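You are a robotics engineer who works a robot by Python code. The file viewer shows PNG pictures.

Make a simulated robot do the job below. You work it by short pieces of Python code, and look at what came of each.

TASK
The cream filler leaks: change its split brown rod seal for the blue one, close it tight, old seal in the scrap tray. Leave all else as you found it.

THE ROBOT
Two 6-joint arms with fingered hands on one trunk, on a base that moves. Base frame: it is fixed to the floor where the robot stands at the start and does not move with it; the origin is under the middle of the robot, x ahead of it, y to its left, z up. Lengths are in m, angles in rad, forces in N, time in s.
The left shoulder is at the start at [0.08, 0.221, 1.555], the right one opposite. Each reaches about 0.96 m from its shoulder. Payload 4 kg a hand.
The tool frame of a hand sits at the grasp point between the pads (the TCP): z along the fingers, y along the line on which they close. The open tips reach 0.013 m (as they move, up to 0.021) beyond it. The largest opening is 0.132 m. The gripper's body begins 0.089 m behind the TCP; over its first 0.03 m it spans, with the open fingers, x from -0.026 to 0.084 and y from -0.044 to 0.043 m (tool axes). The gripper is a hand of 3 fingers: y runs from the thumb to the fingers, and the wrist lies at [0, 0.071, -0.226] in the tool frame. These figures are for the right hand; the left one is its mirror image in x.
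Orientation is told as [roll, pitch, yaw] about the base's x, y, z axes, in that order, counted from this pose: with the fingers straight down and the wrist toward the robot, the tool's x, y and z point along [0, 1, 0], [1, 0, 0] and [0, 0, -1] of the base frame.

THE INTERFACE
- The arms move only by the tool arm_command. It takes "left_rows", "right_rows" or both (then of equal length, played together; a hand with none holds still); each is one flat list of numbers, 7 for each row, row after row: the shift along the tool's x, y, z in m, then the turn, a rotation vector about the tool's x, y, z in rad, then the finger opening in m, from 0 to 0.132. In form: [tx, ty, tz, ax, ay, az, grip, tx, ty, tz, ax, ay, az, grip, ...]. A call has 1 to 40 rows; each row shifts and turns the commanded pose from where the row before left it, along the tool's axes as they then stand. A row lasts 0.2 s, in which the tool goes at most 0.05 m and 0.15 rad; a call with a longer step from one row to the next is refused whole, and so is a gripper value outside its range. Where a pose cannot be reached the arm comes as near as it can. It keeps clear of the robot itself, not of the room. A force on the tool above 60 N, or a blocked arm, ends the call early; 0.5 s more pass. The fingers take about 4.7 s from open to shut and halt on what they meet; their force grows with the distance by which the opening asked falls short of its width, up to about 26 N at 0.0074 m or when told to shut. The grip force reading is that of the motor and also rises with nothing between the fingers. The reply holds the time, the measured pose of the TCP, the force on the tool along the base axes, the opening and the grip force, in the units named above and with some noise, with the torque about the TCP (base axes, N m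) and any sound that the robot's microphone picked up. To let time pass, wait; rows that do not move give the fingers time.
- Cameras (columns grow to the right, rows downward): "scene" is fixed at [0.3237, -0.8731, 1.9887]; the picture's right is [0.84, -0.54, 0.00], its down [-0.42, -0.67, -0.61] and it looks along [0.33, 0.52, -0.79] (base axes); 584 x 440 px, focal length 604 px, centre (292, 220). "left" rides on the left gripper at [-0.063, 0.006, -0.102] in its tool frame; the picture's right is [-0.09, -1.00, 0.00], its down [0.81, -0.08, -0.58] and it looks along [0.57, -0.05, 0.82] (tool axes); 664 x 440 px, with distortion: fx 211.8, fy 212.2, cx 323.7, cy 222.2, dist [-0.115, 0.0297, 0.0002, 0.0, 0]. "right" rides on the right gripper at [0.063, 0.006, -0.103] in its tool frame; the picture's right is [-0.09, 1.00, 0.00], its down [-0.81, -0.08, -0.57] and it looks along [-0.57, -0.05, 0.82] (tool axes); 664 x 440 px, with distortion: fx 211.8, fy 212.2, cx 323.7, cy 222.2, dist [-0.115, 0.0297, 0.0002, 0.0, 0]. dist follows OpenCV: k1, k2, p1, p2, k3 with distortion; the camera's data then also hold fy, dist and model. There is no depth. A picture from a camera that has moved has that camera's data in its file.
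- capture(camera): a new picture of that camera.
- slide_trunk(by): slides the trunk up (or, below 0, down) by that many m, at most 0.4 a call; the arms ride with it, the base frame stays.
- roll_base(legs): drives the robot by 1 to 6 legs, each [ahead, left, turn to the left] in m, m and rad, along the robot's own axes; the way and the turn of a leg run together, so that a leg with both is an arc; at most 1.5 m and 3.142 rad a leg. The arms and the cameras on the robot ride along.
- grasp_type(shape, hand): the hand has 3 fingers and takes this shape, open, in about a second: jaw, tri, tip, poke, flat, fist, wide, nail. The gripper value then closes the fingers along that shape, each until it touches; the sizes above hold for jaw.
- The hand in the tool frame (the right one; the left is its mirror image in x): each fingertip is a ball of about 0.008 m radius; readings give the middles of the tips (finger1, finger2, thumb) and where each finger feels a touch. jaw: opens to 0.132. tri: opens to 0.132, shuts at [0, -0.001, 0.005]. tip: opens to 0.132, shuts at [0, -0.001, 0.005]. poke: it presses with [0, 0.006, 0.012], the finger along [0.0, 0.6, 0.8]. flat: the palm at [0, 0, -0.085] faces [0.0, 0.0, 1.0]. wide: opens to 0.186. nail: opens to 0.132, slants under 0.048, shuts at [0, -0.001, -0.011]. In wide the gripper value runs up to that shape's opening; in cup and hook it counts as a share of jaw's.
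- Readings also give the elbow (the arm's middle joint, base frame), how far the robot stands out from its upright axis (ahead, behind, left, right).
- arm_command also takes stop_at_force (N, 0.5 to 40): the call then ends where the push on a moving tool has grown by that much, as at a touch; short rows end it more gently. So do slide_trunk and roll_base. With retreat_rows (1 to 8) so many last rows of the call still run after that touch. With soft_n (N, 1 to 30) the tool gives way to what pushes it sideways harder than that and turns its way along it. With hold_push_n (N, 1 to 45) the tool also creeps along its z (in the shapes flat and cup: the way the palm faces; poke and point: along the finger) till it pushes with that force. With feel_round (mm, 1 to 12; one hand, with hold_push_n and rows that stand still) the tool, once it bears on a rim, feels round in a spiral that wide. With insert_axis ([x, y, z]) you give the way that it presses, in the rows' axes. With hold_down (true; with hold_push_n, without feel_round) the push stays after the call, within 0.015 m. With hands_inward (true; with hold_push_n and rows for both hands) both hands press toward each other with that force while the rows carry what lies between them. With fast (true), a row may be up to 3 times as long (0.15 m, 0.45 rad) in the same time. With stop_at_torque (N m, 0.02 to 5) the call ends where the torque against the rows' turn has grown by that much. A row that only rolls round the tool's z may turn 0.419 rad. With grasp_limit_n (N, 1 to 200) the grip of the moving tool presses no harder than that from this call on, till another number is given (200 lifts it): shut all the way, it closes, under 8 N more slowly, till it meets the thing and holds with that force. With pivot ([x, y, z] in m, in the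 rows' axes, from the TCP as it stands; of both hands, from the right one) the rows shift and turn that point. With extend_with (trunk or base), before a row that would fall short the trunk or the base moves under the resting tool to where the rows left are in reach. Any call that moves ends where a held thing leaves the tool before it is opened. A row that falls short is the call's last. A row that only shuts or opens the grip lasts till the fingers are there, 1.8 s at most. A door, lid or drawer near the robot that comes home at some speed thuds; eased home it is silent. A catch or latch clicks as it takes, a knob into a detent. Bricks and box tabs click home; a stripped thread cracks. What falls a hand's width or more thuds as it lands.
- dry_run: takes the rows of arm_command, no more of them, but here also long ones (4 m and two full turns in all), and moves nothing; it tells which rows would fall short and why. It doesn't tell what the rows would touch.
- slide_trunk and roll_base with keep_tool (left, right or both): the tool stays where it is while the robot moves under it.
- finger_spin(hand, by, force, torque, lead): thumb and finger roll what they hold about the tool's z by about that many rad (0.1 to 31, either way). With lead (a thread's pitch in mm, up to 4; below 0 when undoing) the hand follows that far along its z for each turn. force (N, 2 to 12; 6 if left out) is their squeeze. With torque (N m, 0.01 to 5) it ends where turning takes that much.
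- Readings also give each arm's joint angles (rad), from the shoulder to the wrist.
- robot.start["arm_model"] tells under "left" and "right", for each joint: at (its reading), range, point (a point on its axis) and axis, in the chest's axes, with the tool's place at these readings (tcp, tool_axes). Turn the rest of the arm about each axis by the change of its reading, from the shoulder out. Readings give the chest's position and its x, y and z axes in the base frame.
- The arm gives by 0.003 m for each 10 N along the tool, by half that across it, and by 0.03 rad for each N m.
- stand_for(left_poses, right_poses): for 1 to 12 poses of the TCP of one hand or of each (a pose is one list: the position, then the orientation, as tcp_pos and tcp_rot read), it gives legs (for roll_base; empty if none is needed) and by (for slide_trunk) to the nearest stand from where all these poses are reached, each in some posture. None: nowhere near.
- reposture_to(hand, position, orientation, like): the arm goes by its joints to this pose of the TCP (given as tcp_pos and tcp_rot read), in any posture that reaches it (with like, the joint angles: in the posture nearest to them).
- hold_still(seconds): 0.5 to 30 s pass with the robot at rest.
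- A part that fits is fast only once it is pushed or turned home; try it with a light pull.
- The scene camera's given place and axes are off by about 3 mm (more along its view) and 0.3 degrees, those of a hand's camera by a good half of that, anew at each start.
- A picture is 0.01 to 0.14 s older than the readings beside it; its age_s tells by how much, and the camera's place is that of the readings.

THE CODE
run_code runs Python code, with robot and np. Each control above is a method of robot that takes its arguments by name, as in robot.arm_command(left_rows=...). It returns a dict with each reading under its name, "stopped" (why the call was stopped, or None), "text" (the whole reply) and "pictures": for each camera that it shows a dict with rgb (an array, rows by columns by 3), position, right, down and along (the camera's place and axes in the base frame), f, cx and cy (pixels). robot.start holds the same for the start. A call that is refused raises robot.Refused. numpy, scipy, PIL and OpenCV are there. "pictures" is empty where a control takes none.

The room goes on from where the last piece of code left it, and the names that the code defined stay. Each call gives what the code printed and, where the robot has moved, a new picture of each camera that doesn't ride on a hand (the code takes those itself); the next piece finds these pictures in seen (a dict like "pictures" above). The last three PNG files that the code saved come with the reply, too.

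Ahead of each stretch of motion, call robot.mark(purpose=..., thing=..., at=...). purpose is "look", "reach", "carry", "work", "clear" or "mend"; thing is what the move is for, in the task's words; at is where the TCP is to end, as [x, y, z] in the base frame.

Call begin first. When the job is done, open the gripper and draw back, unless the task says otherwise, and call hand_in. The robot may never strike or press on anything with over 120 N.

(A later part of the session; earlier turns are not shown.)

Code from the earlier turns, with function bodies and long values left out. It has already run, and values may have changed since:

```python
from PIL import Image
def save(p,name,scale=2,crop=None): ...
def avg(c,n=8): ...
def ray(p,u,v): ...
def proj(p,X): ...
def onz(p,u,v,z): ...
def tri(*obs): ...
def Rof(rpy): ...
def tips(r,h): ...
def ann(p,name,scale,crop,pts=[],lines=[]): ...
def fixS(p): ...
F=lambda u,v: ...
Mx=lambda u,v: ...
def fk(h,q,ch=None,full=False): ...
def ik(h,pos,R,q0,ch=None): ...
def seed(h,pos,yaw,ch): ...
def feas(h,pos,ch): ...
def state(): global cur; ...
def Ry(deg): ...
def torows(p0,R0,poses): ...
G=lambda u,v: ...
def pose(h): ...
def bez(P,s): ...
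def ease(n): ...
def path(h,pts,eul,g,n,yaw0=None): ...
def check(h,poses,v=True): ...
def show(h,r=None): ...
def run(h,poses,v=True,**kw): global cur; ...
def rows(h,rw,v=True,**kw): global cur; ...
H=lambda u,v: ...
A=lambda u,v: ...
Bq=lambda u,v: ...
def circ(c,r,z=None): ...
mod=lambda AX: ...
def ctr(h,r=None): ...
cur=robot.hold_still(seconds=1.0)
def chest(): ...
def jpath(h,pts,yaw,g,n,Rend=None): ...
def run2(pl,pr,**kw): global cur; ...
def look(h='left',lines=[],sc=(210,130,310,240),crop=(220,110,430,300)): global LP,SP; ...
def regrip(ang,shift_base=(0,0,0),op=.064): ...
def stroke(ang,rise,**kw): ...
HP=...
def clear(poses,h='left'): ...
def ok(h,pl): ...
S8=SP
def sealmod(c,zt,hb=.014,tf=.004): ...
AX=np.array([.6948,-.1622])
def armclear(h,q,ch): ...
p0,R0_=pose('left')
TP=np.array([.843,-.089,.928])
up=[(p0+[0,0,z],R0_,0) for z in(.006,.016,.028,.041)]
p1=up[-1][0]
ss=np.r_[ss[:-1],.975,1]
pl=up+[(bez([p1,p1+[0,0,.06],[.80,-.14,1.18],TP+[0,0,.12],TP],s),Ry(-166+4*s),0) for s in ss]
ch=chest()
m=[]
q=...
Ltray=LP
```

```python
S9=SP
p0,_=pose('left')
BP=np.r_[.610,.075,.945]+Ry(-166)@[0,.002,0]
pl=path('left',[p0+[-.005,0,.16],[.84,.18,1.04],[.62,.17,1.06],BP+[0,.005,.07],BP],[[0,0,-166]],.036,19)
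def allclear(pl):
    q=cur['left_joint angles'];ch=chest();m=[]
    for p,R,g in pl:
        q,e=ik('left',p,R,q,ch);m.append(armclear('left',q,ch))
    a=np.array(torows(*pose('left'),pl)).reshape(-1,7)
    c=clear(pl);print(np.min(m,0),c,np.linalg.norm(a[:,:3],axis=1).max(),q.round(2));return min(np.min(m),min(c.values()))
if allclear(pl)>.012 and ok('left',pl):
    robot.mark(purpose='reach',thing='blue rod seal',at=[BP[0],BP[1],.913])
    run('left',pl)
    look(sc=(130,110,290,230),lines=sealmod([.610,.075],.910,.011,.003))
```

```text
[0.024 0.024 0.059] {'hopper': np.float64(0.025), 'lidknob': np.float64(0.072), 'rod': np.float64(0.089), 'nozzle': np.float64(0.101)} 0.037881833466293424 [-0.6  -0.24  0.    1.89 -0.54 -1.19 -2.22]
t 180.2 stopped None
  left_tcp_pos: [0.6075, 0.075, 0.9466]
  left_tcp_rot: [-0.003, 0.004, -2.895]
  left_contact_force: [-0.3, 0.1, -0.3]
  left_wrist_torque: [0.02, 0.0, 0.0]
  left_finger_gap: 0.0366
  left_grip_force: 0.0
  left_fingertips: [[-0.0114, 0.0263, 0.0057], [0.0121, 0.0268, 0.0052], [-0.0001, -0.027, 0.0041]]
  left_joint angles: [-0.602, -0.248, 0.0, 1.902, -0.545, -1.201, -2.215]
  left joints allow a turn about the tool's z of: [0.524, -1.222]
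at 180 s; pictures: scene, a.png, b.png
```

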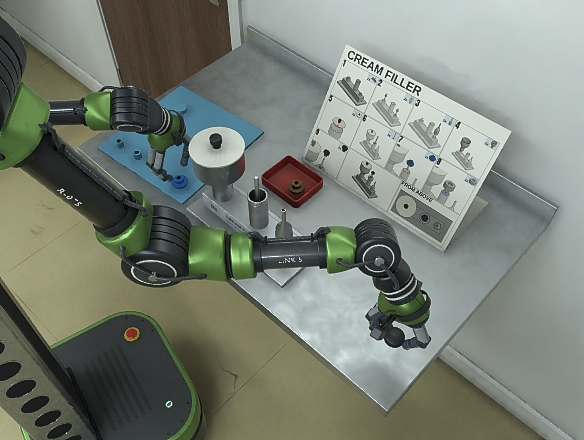

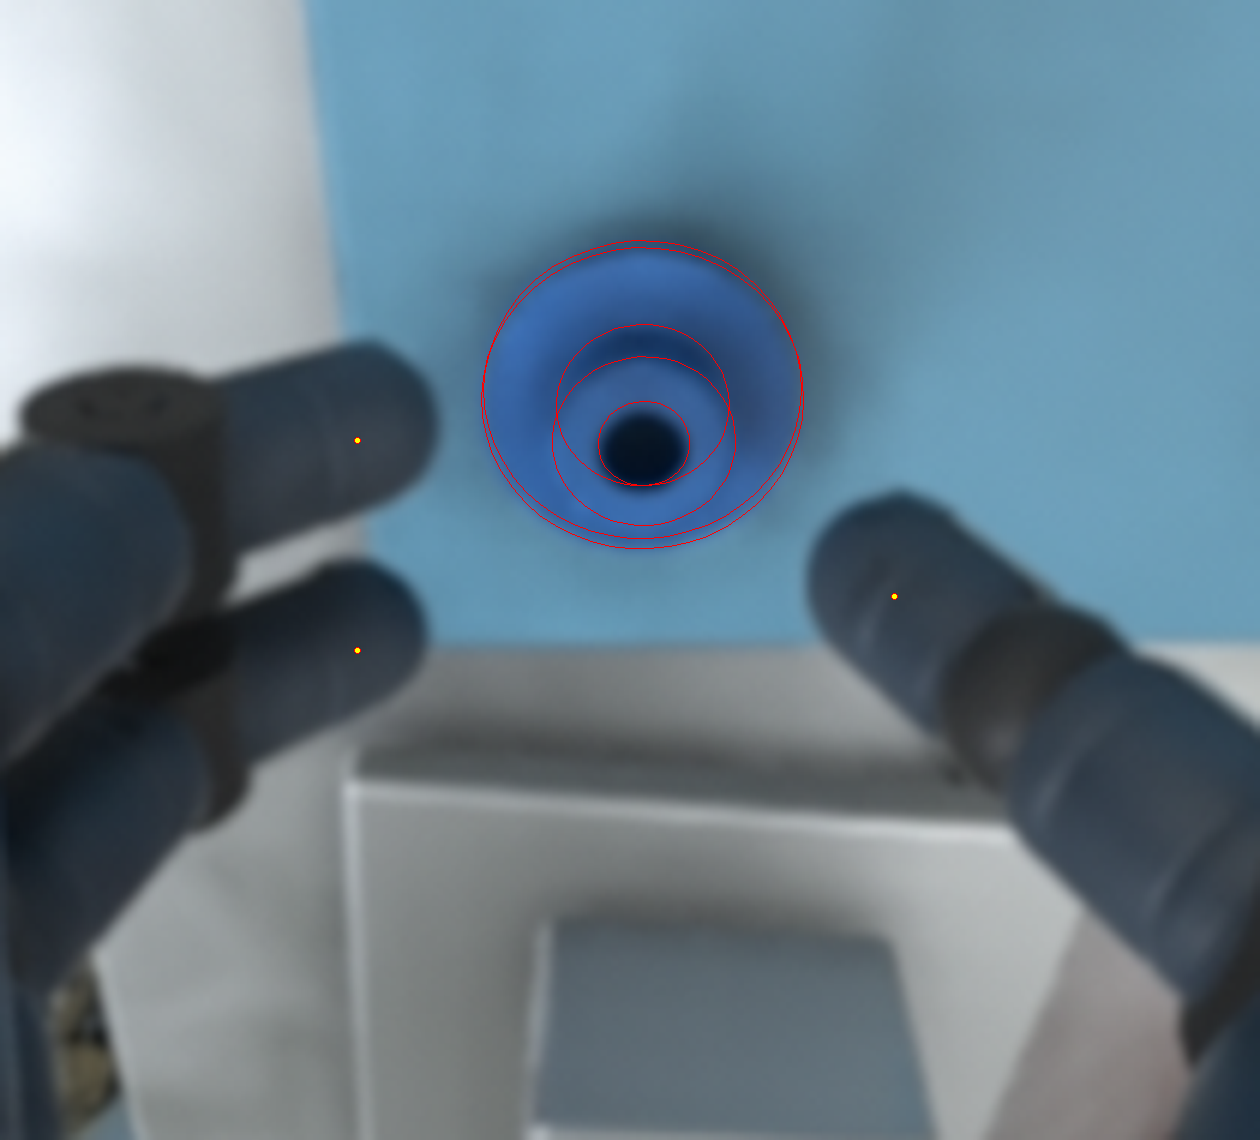

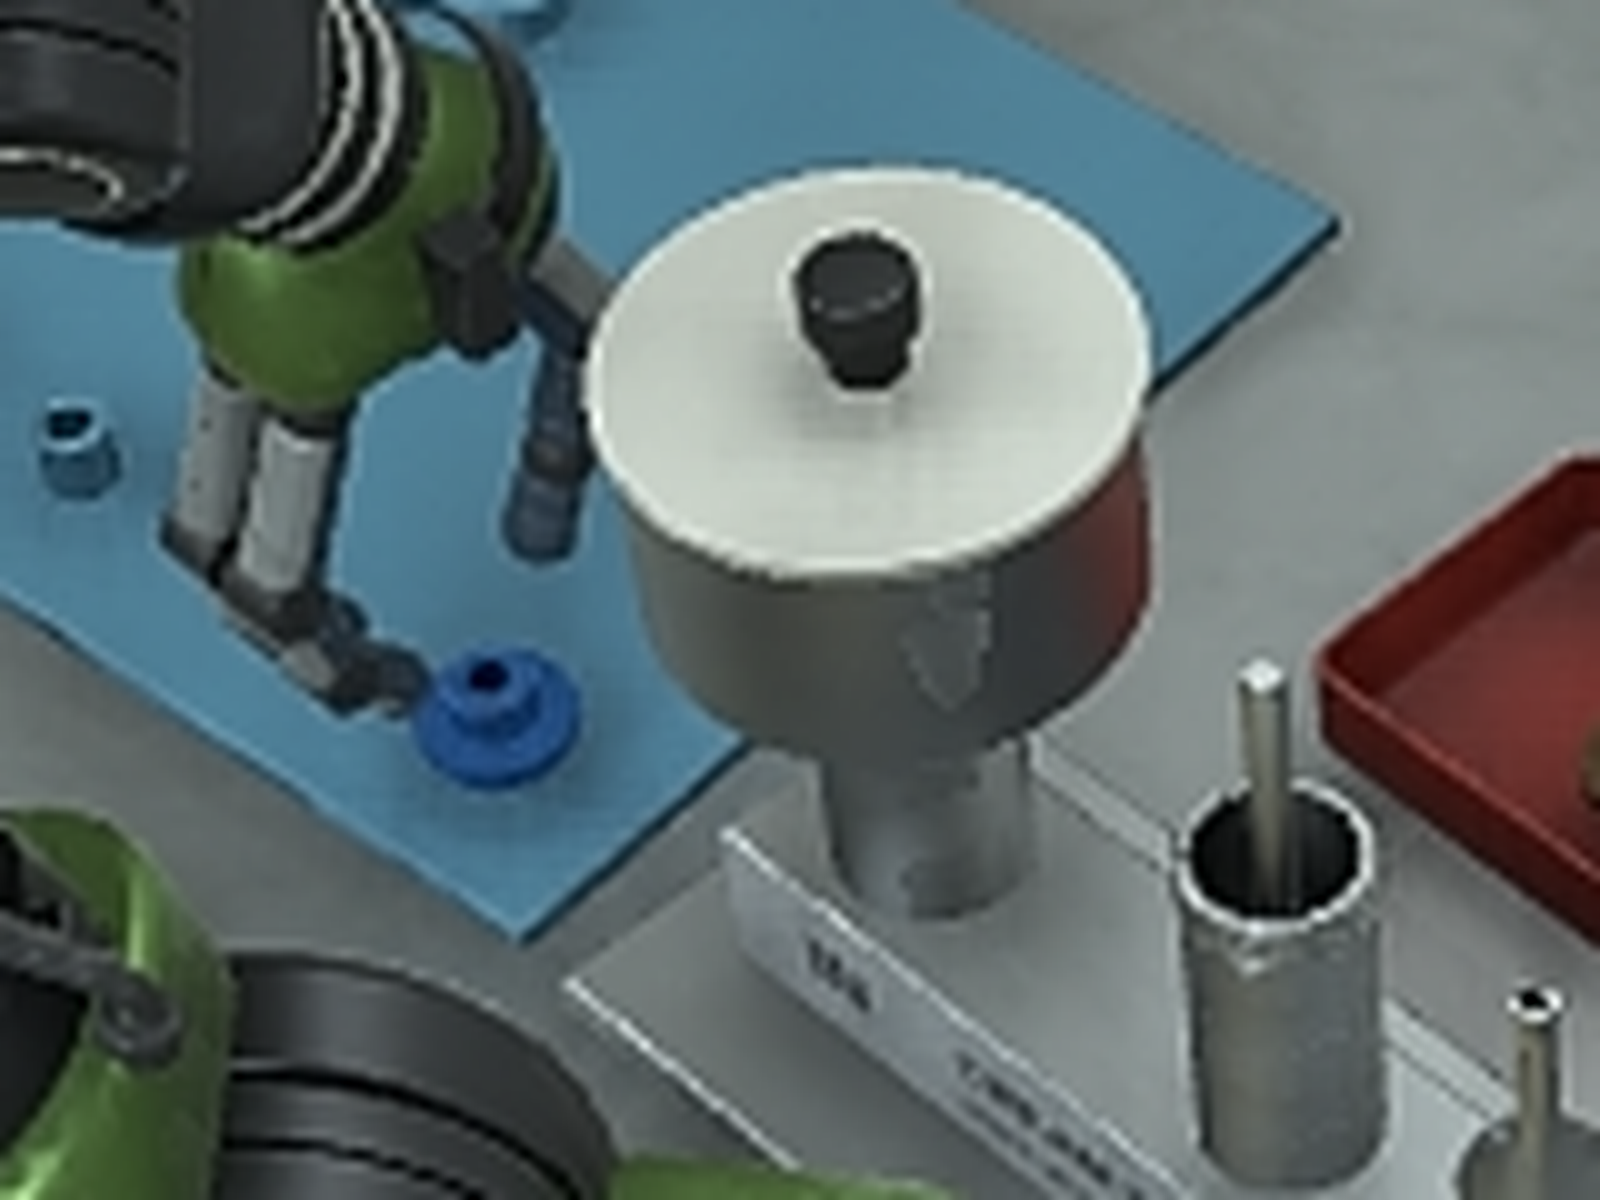

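```python
Lbl0=LP
BG=np.r_[.6103,.0742,.9135]+Ry(-166)@[0,.0012,0]
run('left',path('left',[BG+[0,0,.012],BG],[[0,0,-166]],.030,5))
look(sc=(130,110,290,230),lines=sealmod([.610,.074],.910,.011,.003));Lbl1=LP
def side(a,b,name='c.png',crop=(275,150,375,240),s=8):
    ims=[Image.fromarray(x['rgb']).crop(crop).resize(((crop[2]-crop[0])*s,(crop[3]-crop[1])*s),Image.BICUBIC) for x in(a,b)]
    im=Image.new('RGB',(ims[0].width*2,ims[0].height));im.paste(ims[0],(0,0));im.paste(ims[1],(ims[0].width,0));im.save(name)
side(Ltray,Lbl1)
```

```text
t 181.6 stopped None
  left_tcp_pos: [0.6088, 0.0735, 0.9139]
  left_tcp_rot: [0.002, -0.007, -2.904]
  left_contact_force: [-0.7, 0.3, -0.7]
  left_wrist_torque: [-0.01, -0.01, 0.01]
  left_finger_gap: 0.0303
  left_grip_force: 0.1
  left_fingertips: [[-0.0123, 0.0221, 0.0046], [0.0119, 0.0232, 0.0052], [-0.0001, -0.0235, 0.004]]
  left_joint angles: [-0.595, -0.236, 0.0, 1.798, -0.552, -1.117, -2.176]
  left joints allow a turn about the tool's z of: [0.524, -1.396]
at 182 s; pictures: scene, a.png, b.png, c.png
```

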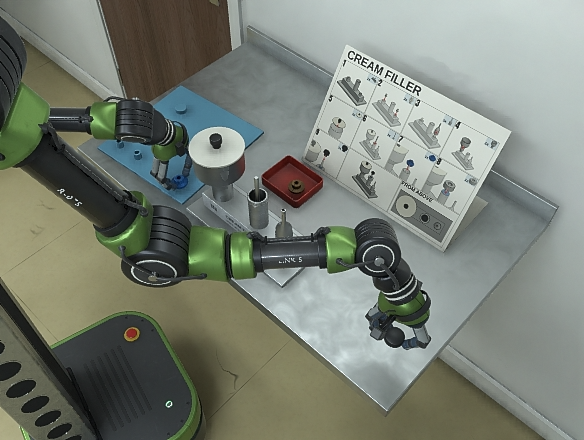

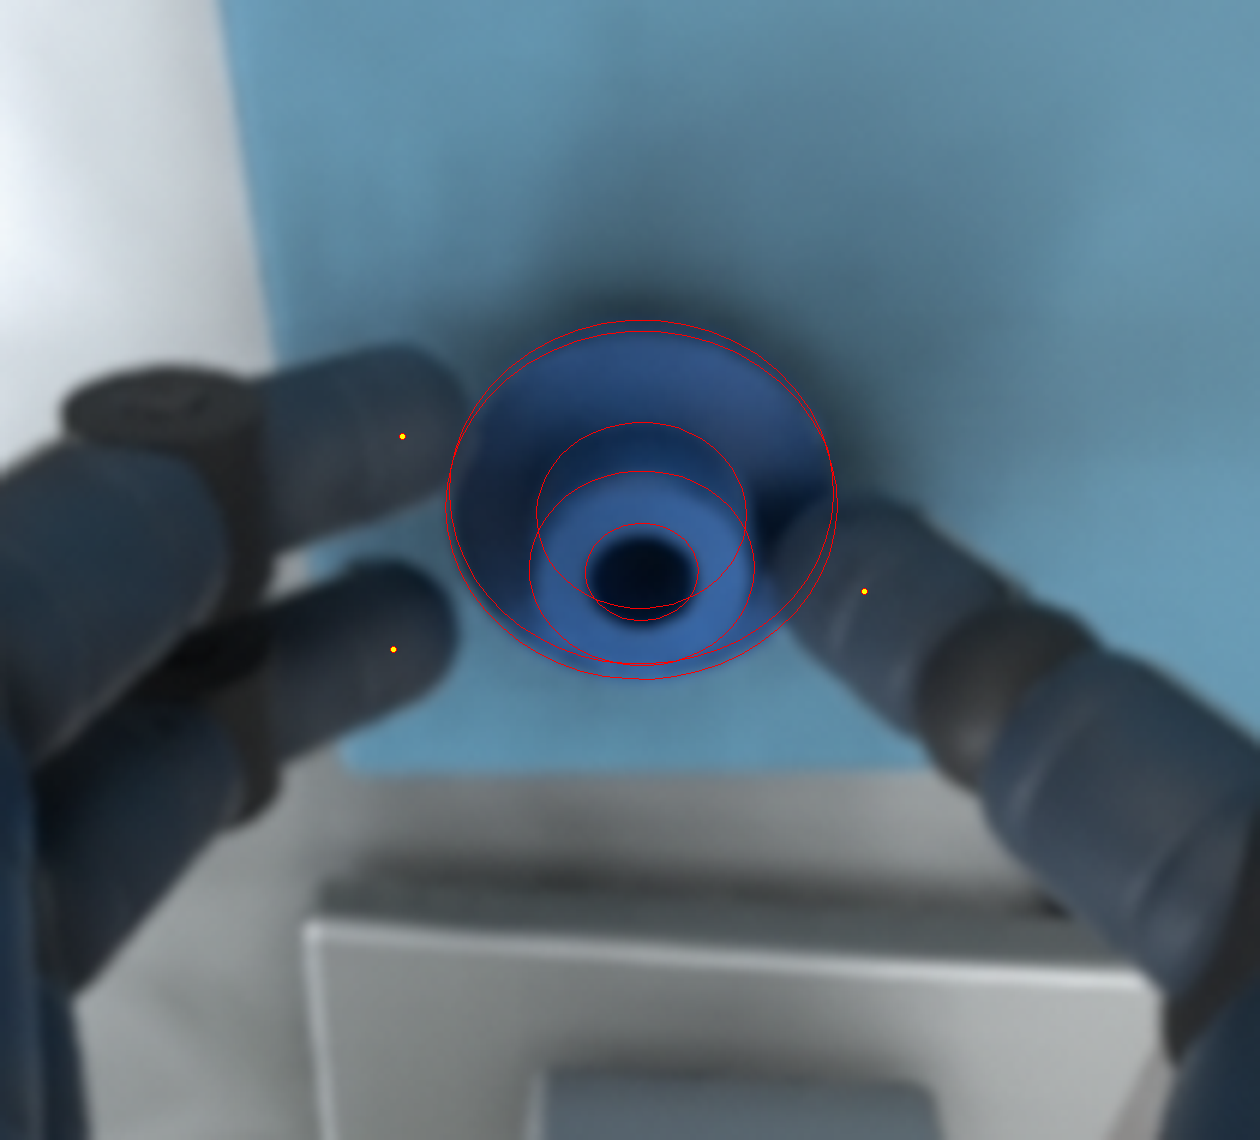

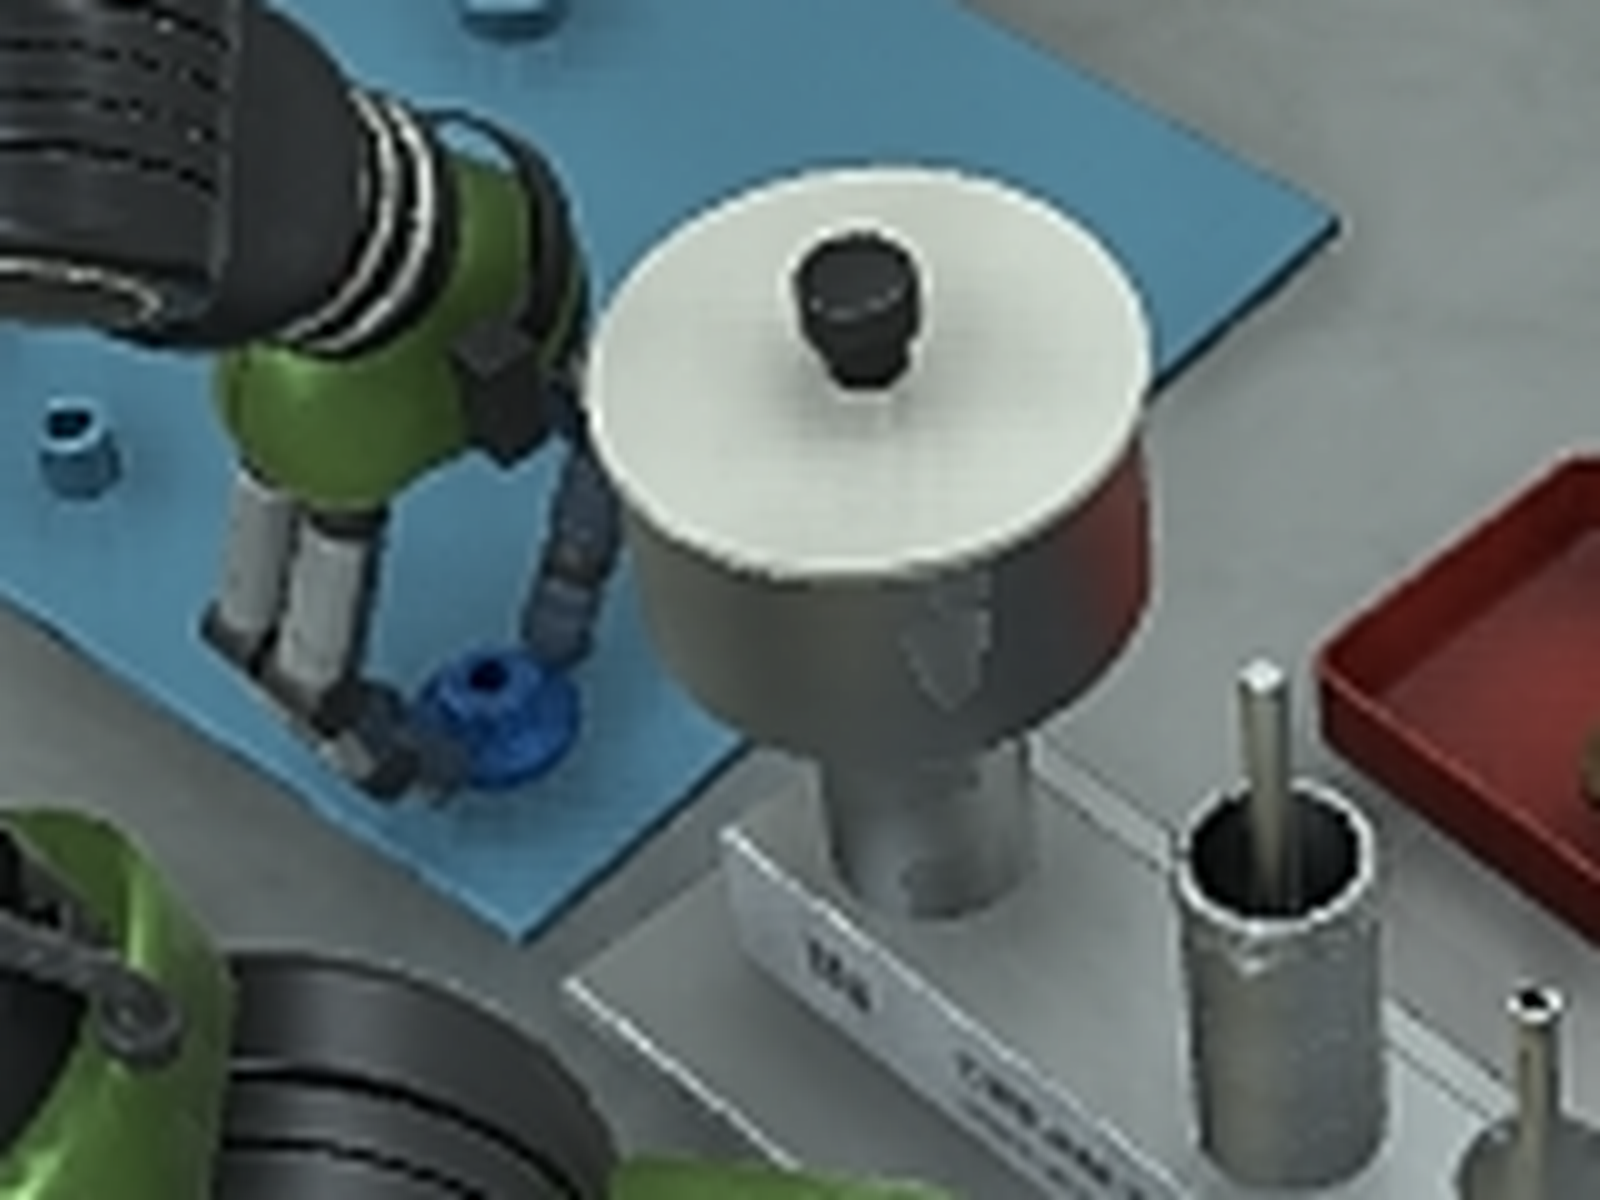

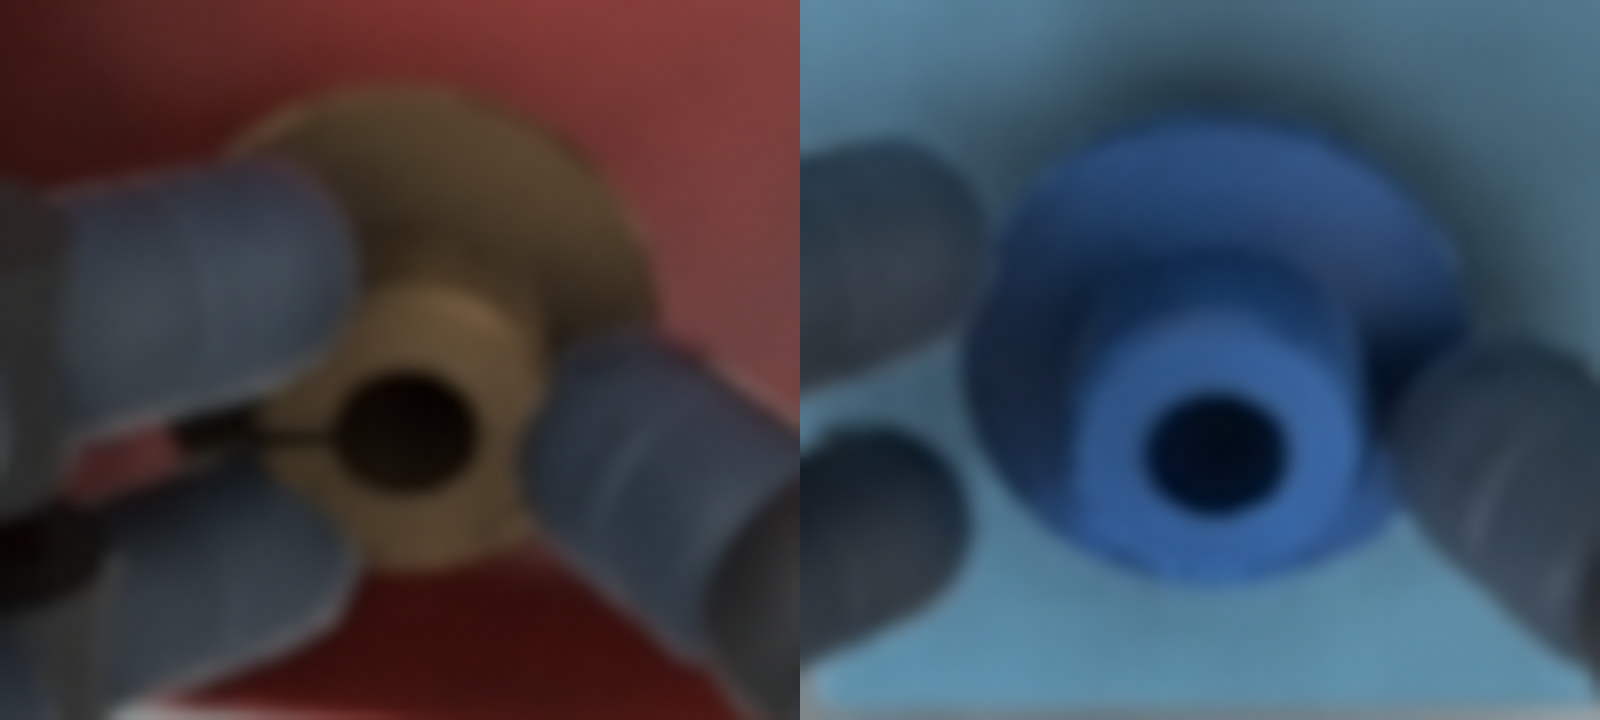

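```python
rows('left',[[.001,0,-.0005,0,0,0,.0]]+[[0]*7]*6)
print(ctr('left'))
look(sc=(130,110,290,230));Lbl2=LP;side(Ltray,Lbl2)
```

```text
t 183.4 stopped None
  left_tcp_pos: [0.6098, 0.0711, 0.9149]
  left_tcp_rot: [0.002, -0.007, -2.904]
  left_contact_force: [0.0, 0.6, -0.4]
  left_mean force: [0.04, 0.01, 0.11]
  left_wrist_torque: [-0.02, 0.01, -0.03]
  left_finger_gap: 0.02
  left_grip_force: 16.4
  left_fingertips: [[-0.0123, 0.018, 0.0057], [0.0133, 0.0186, 0.0045], [0.0014, -0.0198, 0.0029]]
  left_touch: [[-0.0064, 0.0168, 0.0148], [0.0068, 0.0173, 0.0142], [-0.0013, -0.0211, 0.0137]]
  left_joint angles: [-0.597, -0.232, 0.0, 1.796, -0.552, -1.117, -2.176]
  left joints allow a turn about the tool's z of: [0.524, -1.396]
(array([0.0009, 0.0014, 0.0044]), 0.0212, array([0.6086, 0.0699, 0.9105]))
at 183 s; pictures: scene, a.png, b.png, c.png
```

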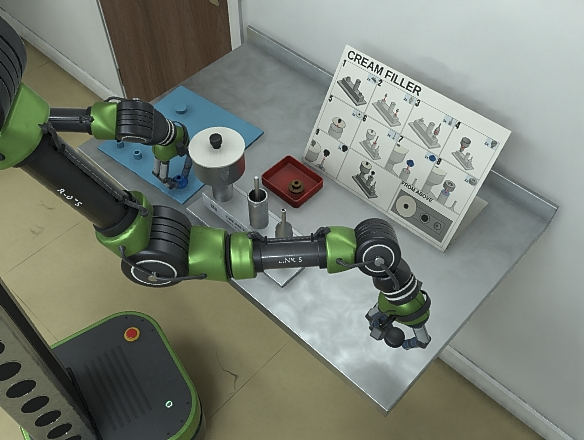

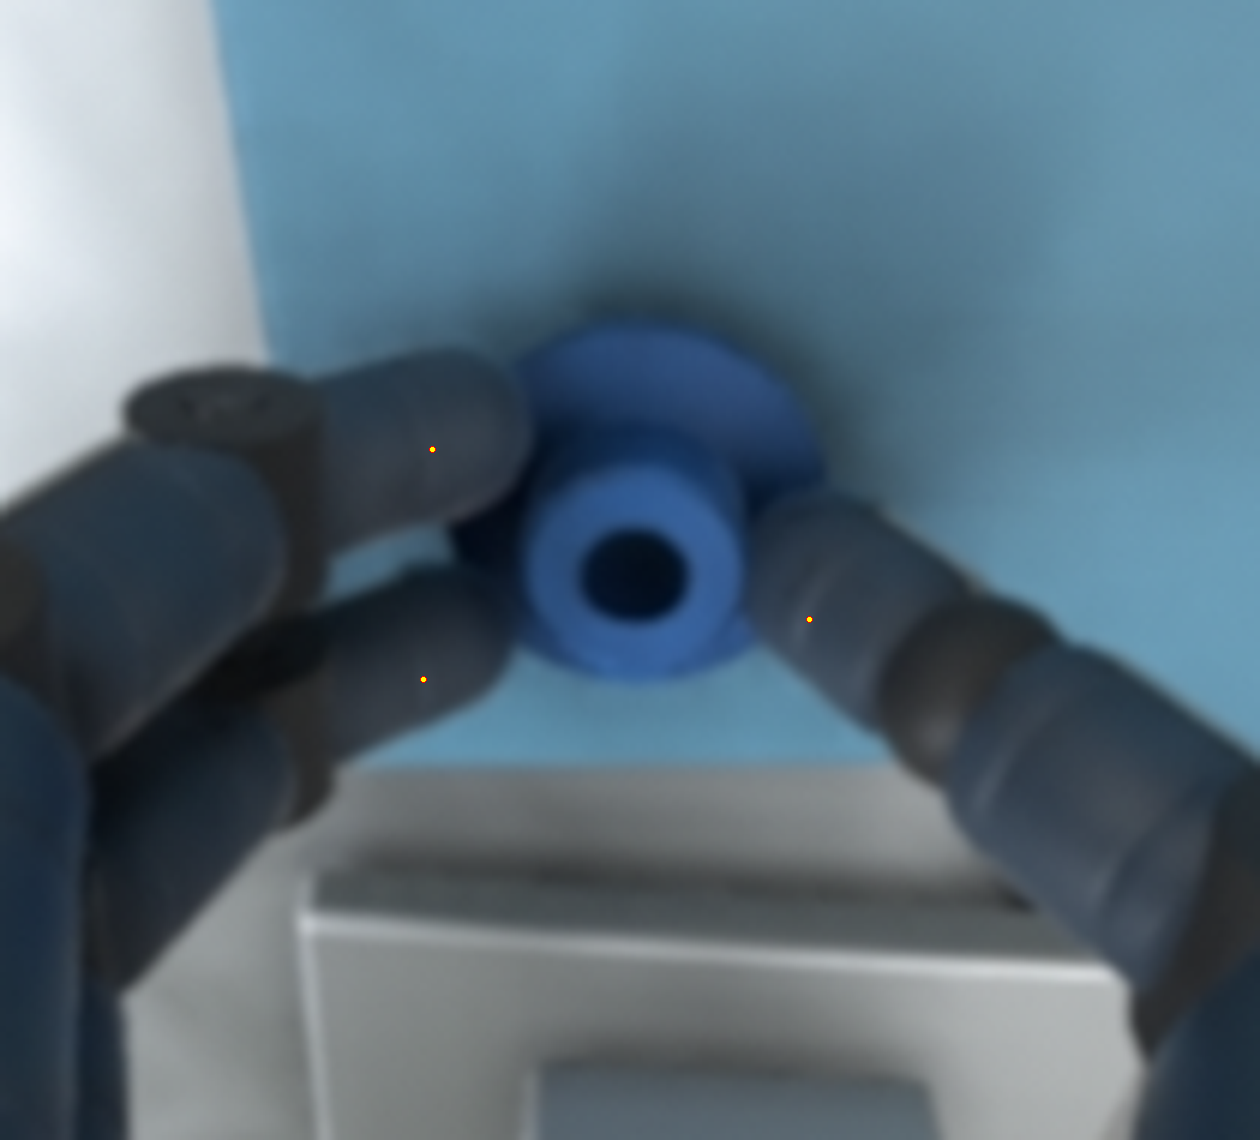

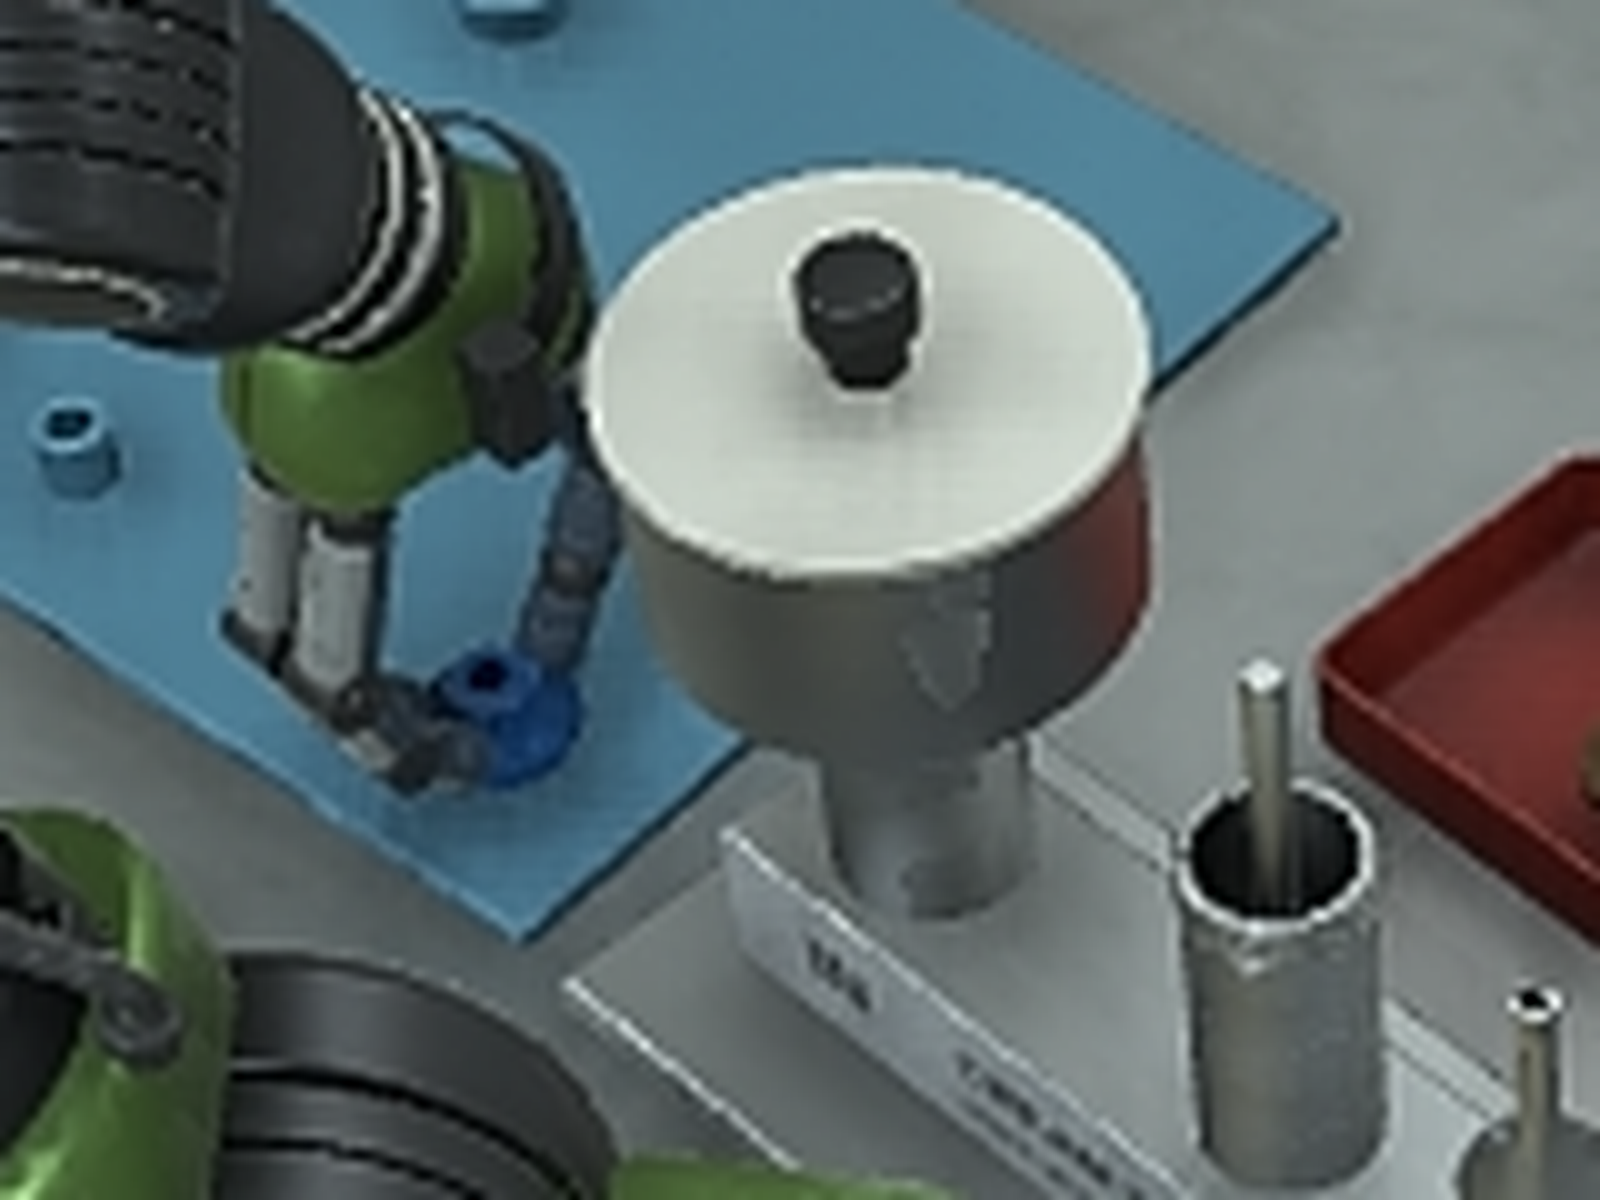

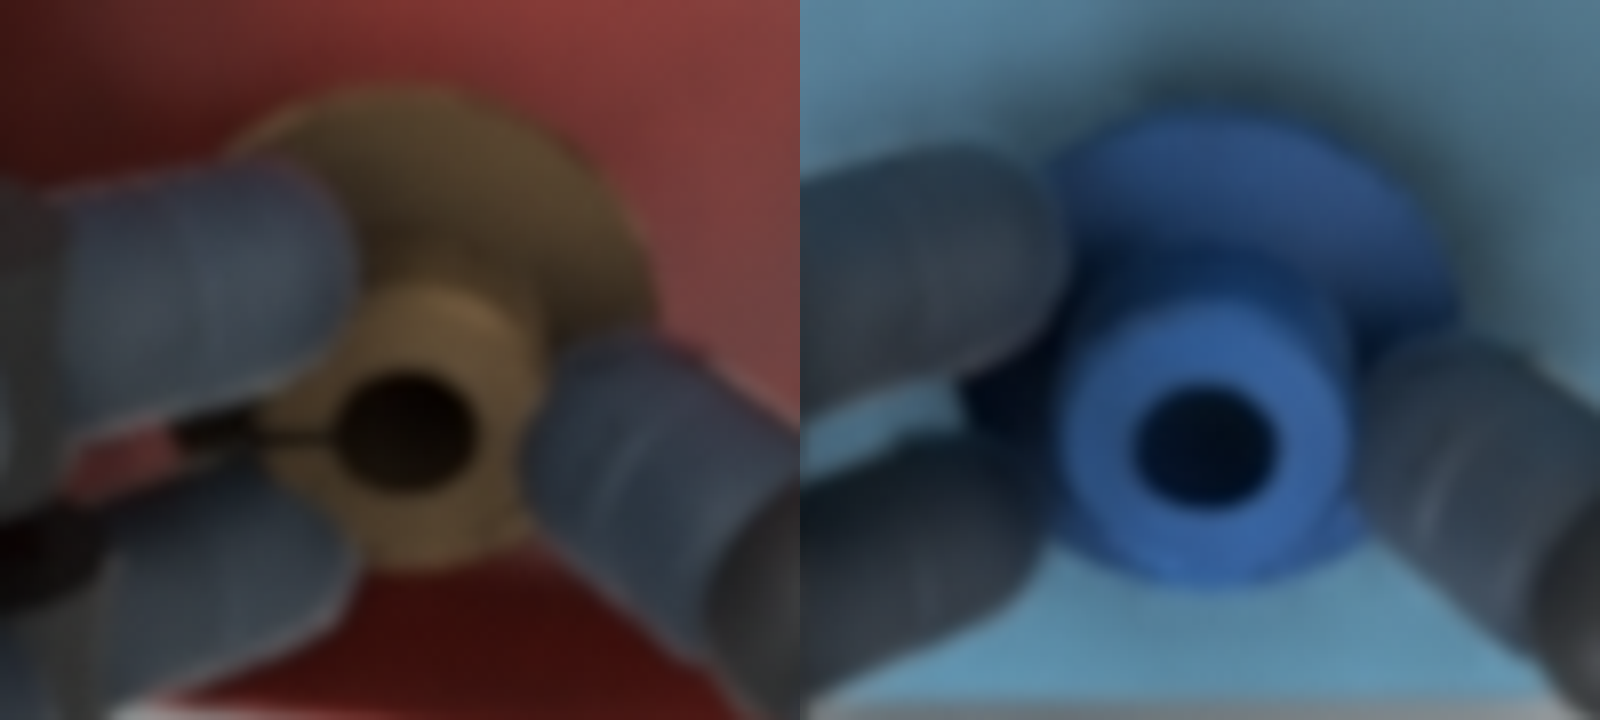

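```python
robot.mark(purpose='mend',thing='blue rod seal',at=[.6098,.0715,.916])
rows('left',[[0,0,0,0,0,0,.026],[0,0,-.0013,0,0,0,.026],[0,0,0,0,0,0,.026]]+[[0]*7]*5)
print(ctr('left'))
look(sc=(130,110,290,230));Lbl2=LP;side(Ltray,Lbl2)
```

```text
t 186.5 stopped None
  left_tcp_pos: [0.6098, 0.0721, 0.9149]
  left_tcp_rot: [0.002, -0.007, -2.904]
  left_contact_force: [-1.1, 0.1, -1.1]
  left_mean force: [0.12, -0.01, 0.03]
  left_wrist_torque: [0.03, 0.03, 0.03]
  left_finger_gap: 0.0138
  left_grip_force: 16.0
  left_fingertips: [[-0.0126, 0.0152, 0.0056], [0.0117, 0.0136, 0.005], [-0.0007, -0.014, 0.0027]]
  left_touch: [[-0.0074, 0.0106, 0.0047], [0.0076, 0.0114, 0.0047], [-0.0015, -0.0076, 0.0038]]
  left_joint angles: [-0.597, -0.234, 0.0, 1.798, -0.552, -1.121, -2.176]
  left joints allow a turn about the tool's z of: [0.524, -1.396]
(array([-0.0012,  0.0028,  0.0044]), 0.0168, array([0.6067, 0.0726, 0.9105]))
at 187 s; pictures: scene, a.png, b.png, c.png
```

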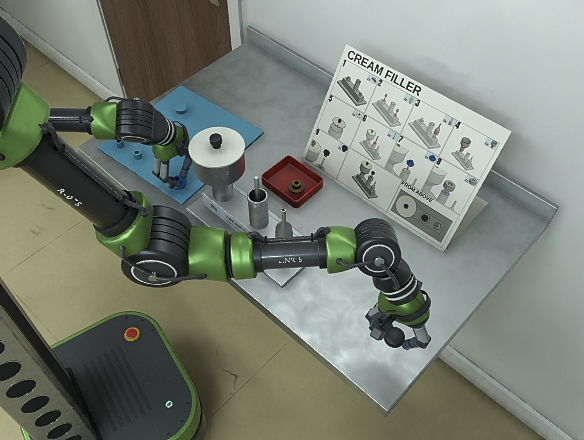

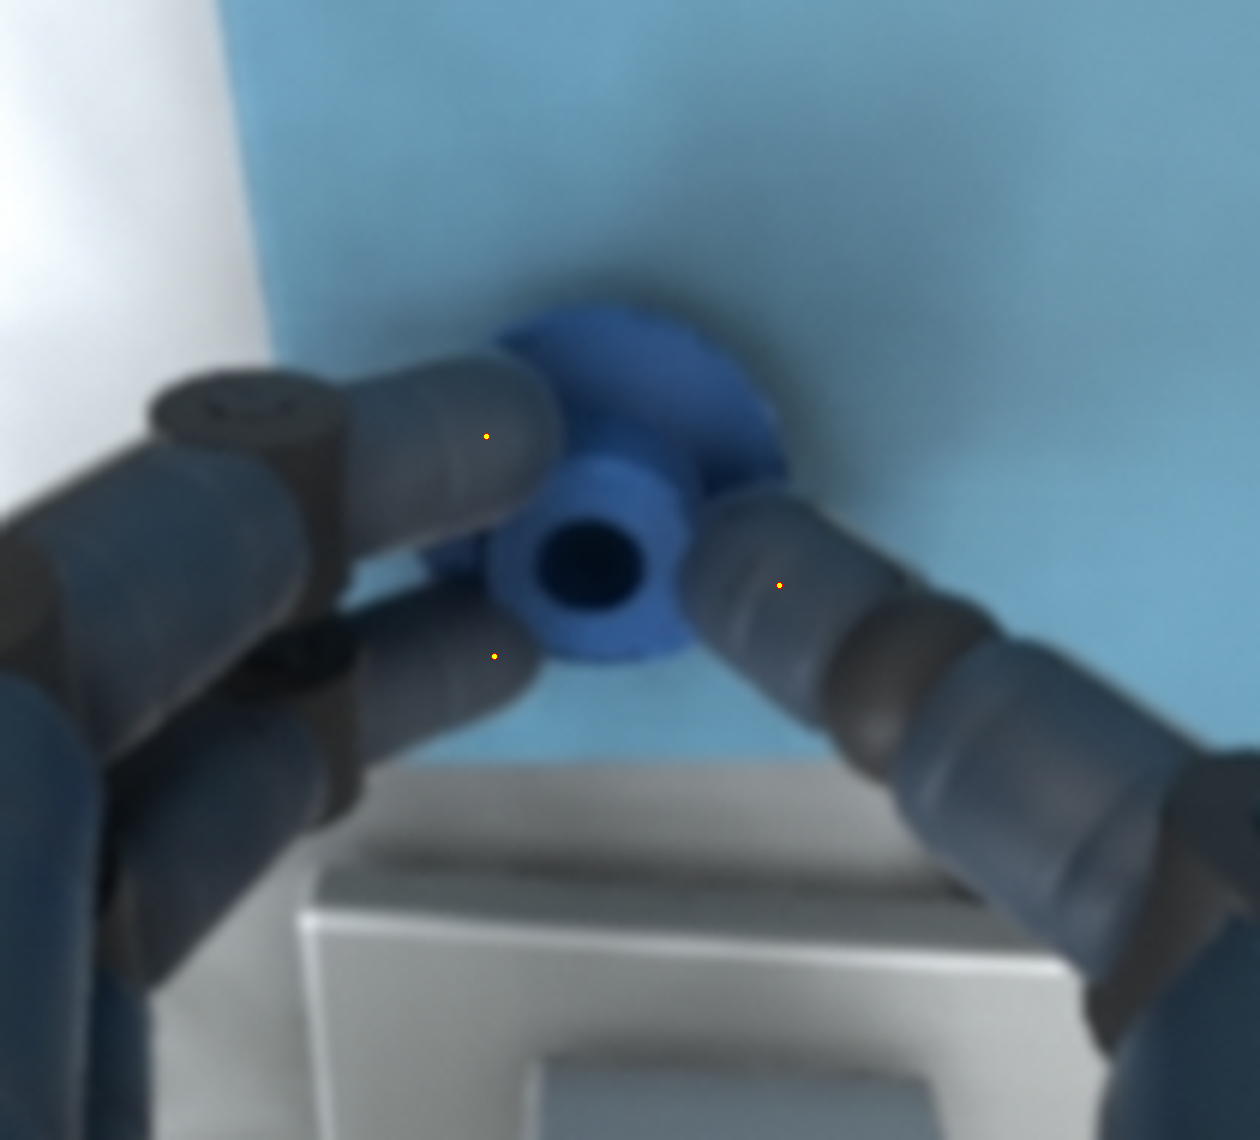

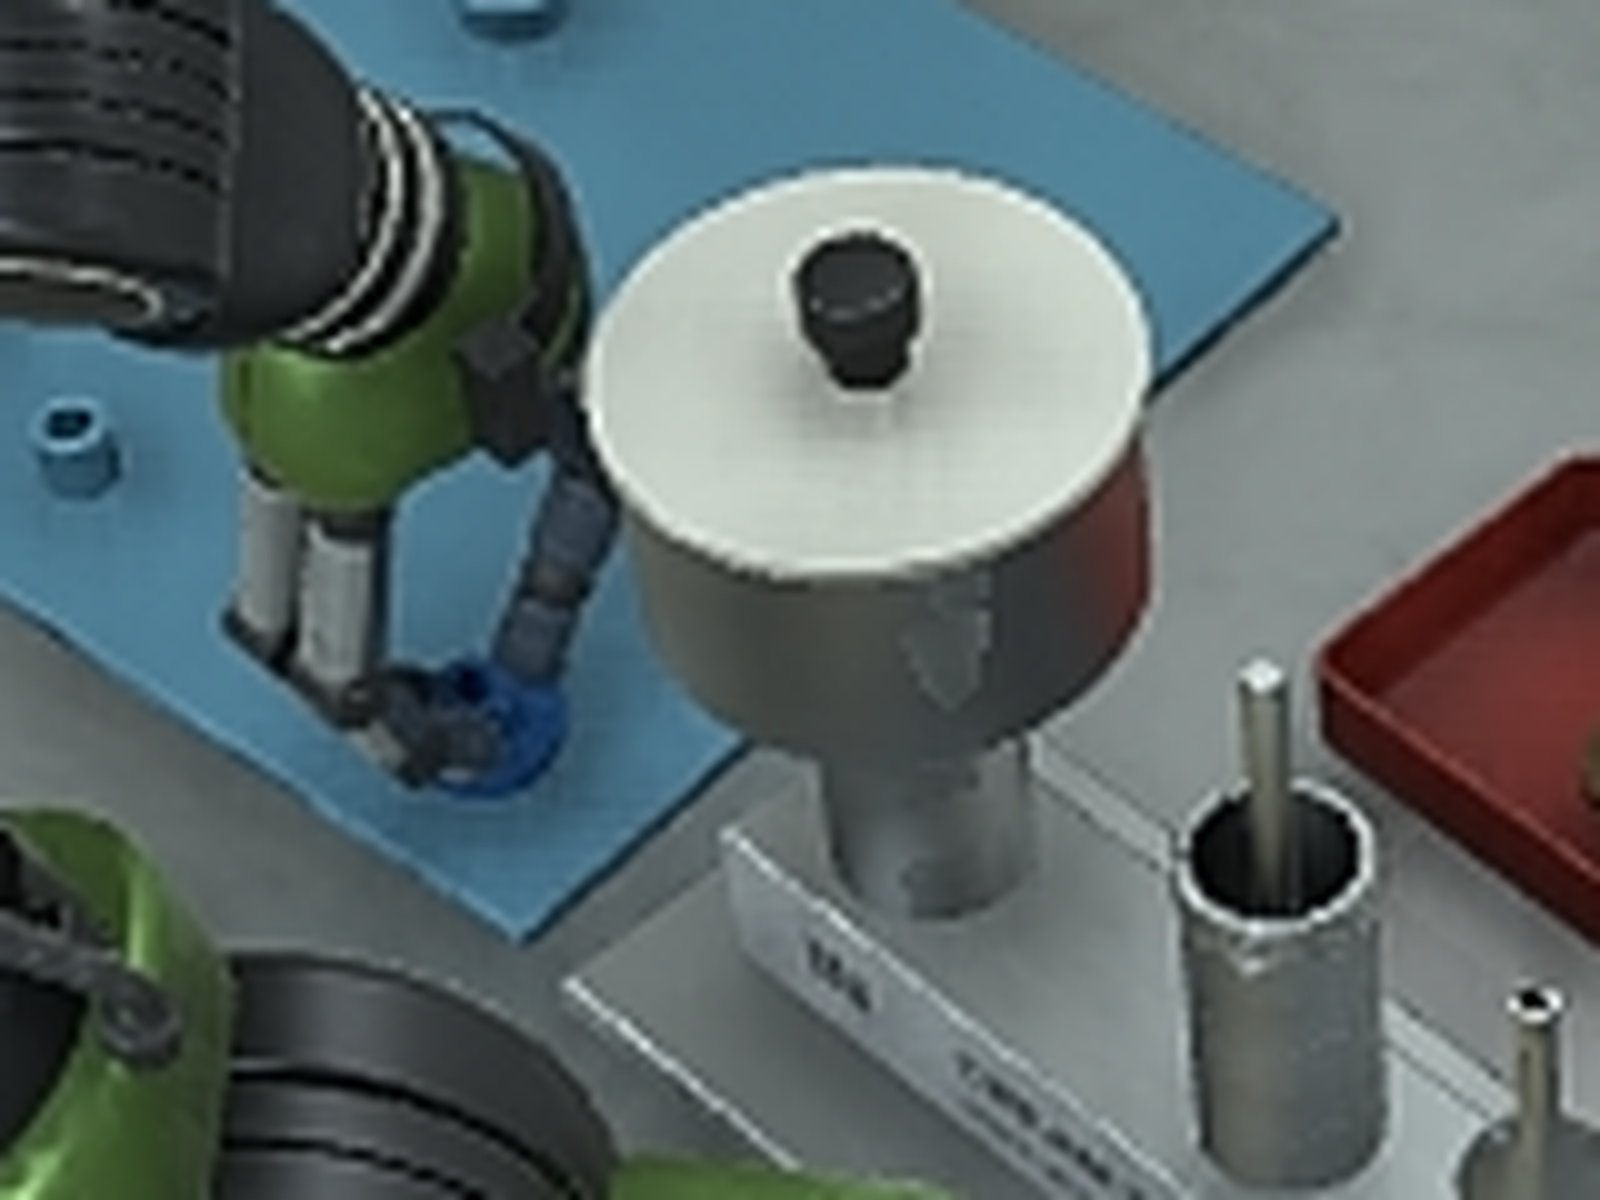

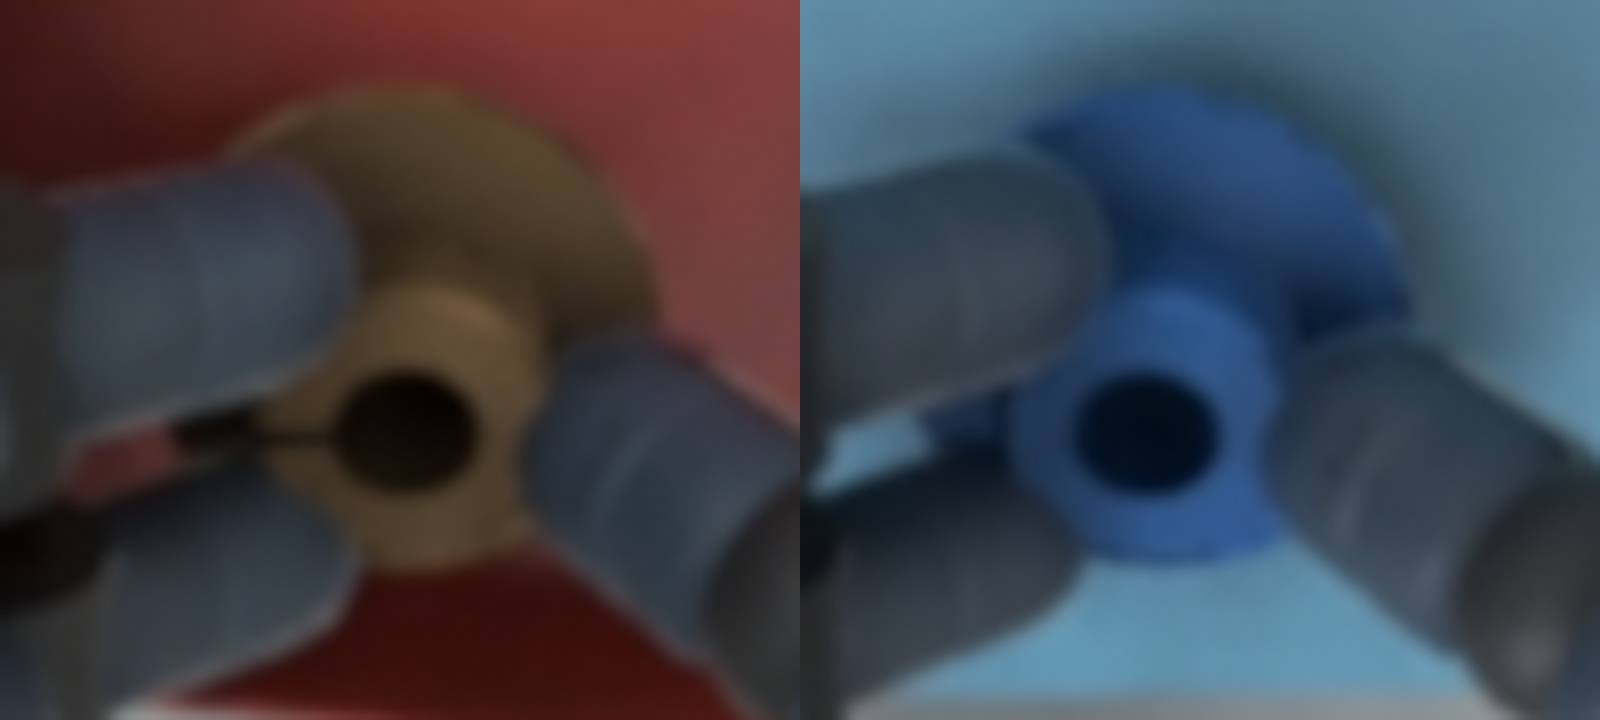

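```python
def rodpx(p):
    a=p['rgb'][173:182,252:261].astype(float).mean(2);w=np.clip(a-170,0,None);yy,xx=np.mgrid[173:182,252:261];return (w*xx).sum()/w.sum(),(w*yy).sum()/w.sum()
print(rodpx(S8),rodpx(SP))
HP0=HP.copy();HP=np.r_[HP0,[[x,y,.031] for x in(-.018,.018) for y in(-.018,.018)]]
AX=np.array([.6946,-.1622])
SG=np.r_[AX,1.128]-Ry(-166)@[-.001,.0022,0]
pl=path('left',[[.61,.085,1.13],[.64,.10,1.24],[.72,-.06,1.22],[SG[0],SG[1],1.20],SG],[[0,0,-185],[0,0,-185],[0,0,-166]],0,19)
if allclear(pl)>.012 and ok('left',pl):
    robot.mark(purpose='carry',thing='blue rod seal',at=[SG[0],SG[1],1.047])
    run('left',pl);print(ctr('left'))
    look(sc=(200,110,310,240),crop=(220,100,430,290),lines=[circ([*AX,1.085],.005),circ([*AX,1.030],.0215),circ([*AX,1.030],.0175),circ([*AX,.935],.021)])
```

```text
(np.float64(255.82022471910113), np.float64(177.09213483146067)) (np.float64(255.72033898305085), np.float64(177.09427966101694))
[0.022 0.069 0.119] {'hopper': np.float64(0.034), 'lidknob': np.float64(0.048), 'rod': np.float64(0.02), 'nozzle': np.float64(0.064)} 0.05017917005427874 [-0.88  0.45  0.    1.58 -0.62 -1.67 -2.2 ]
Traceback (most recent call last):
  File "code55", line 11, in <module>
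    run('left',pl);print(ctr('left'))
    ~~~^^^^^^^^^^^
  File "code10", line 35, in run
    cur=robot.arm_command(**{h+'_rows':torows(*pose(h),poses)},**kw)
Refused: row 3 steps farther than a row can; nothing moved
at 187 s; pictures: scene
```

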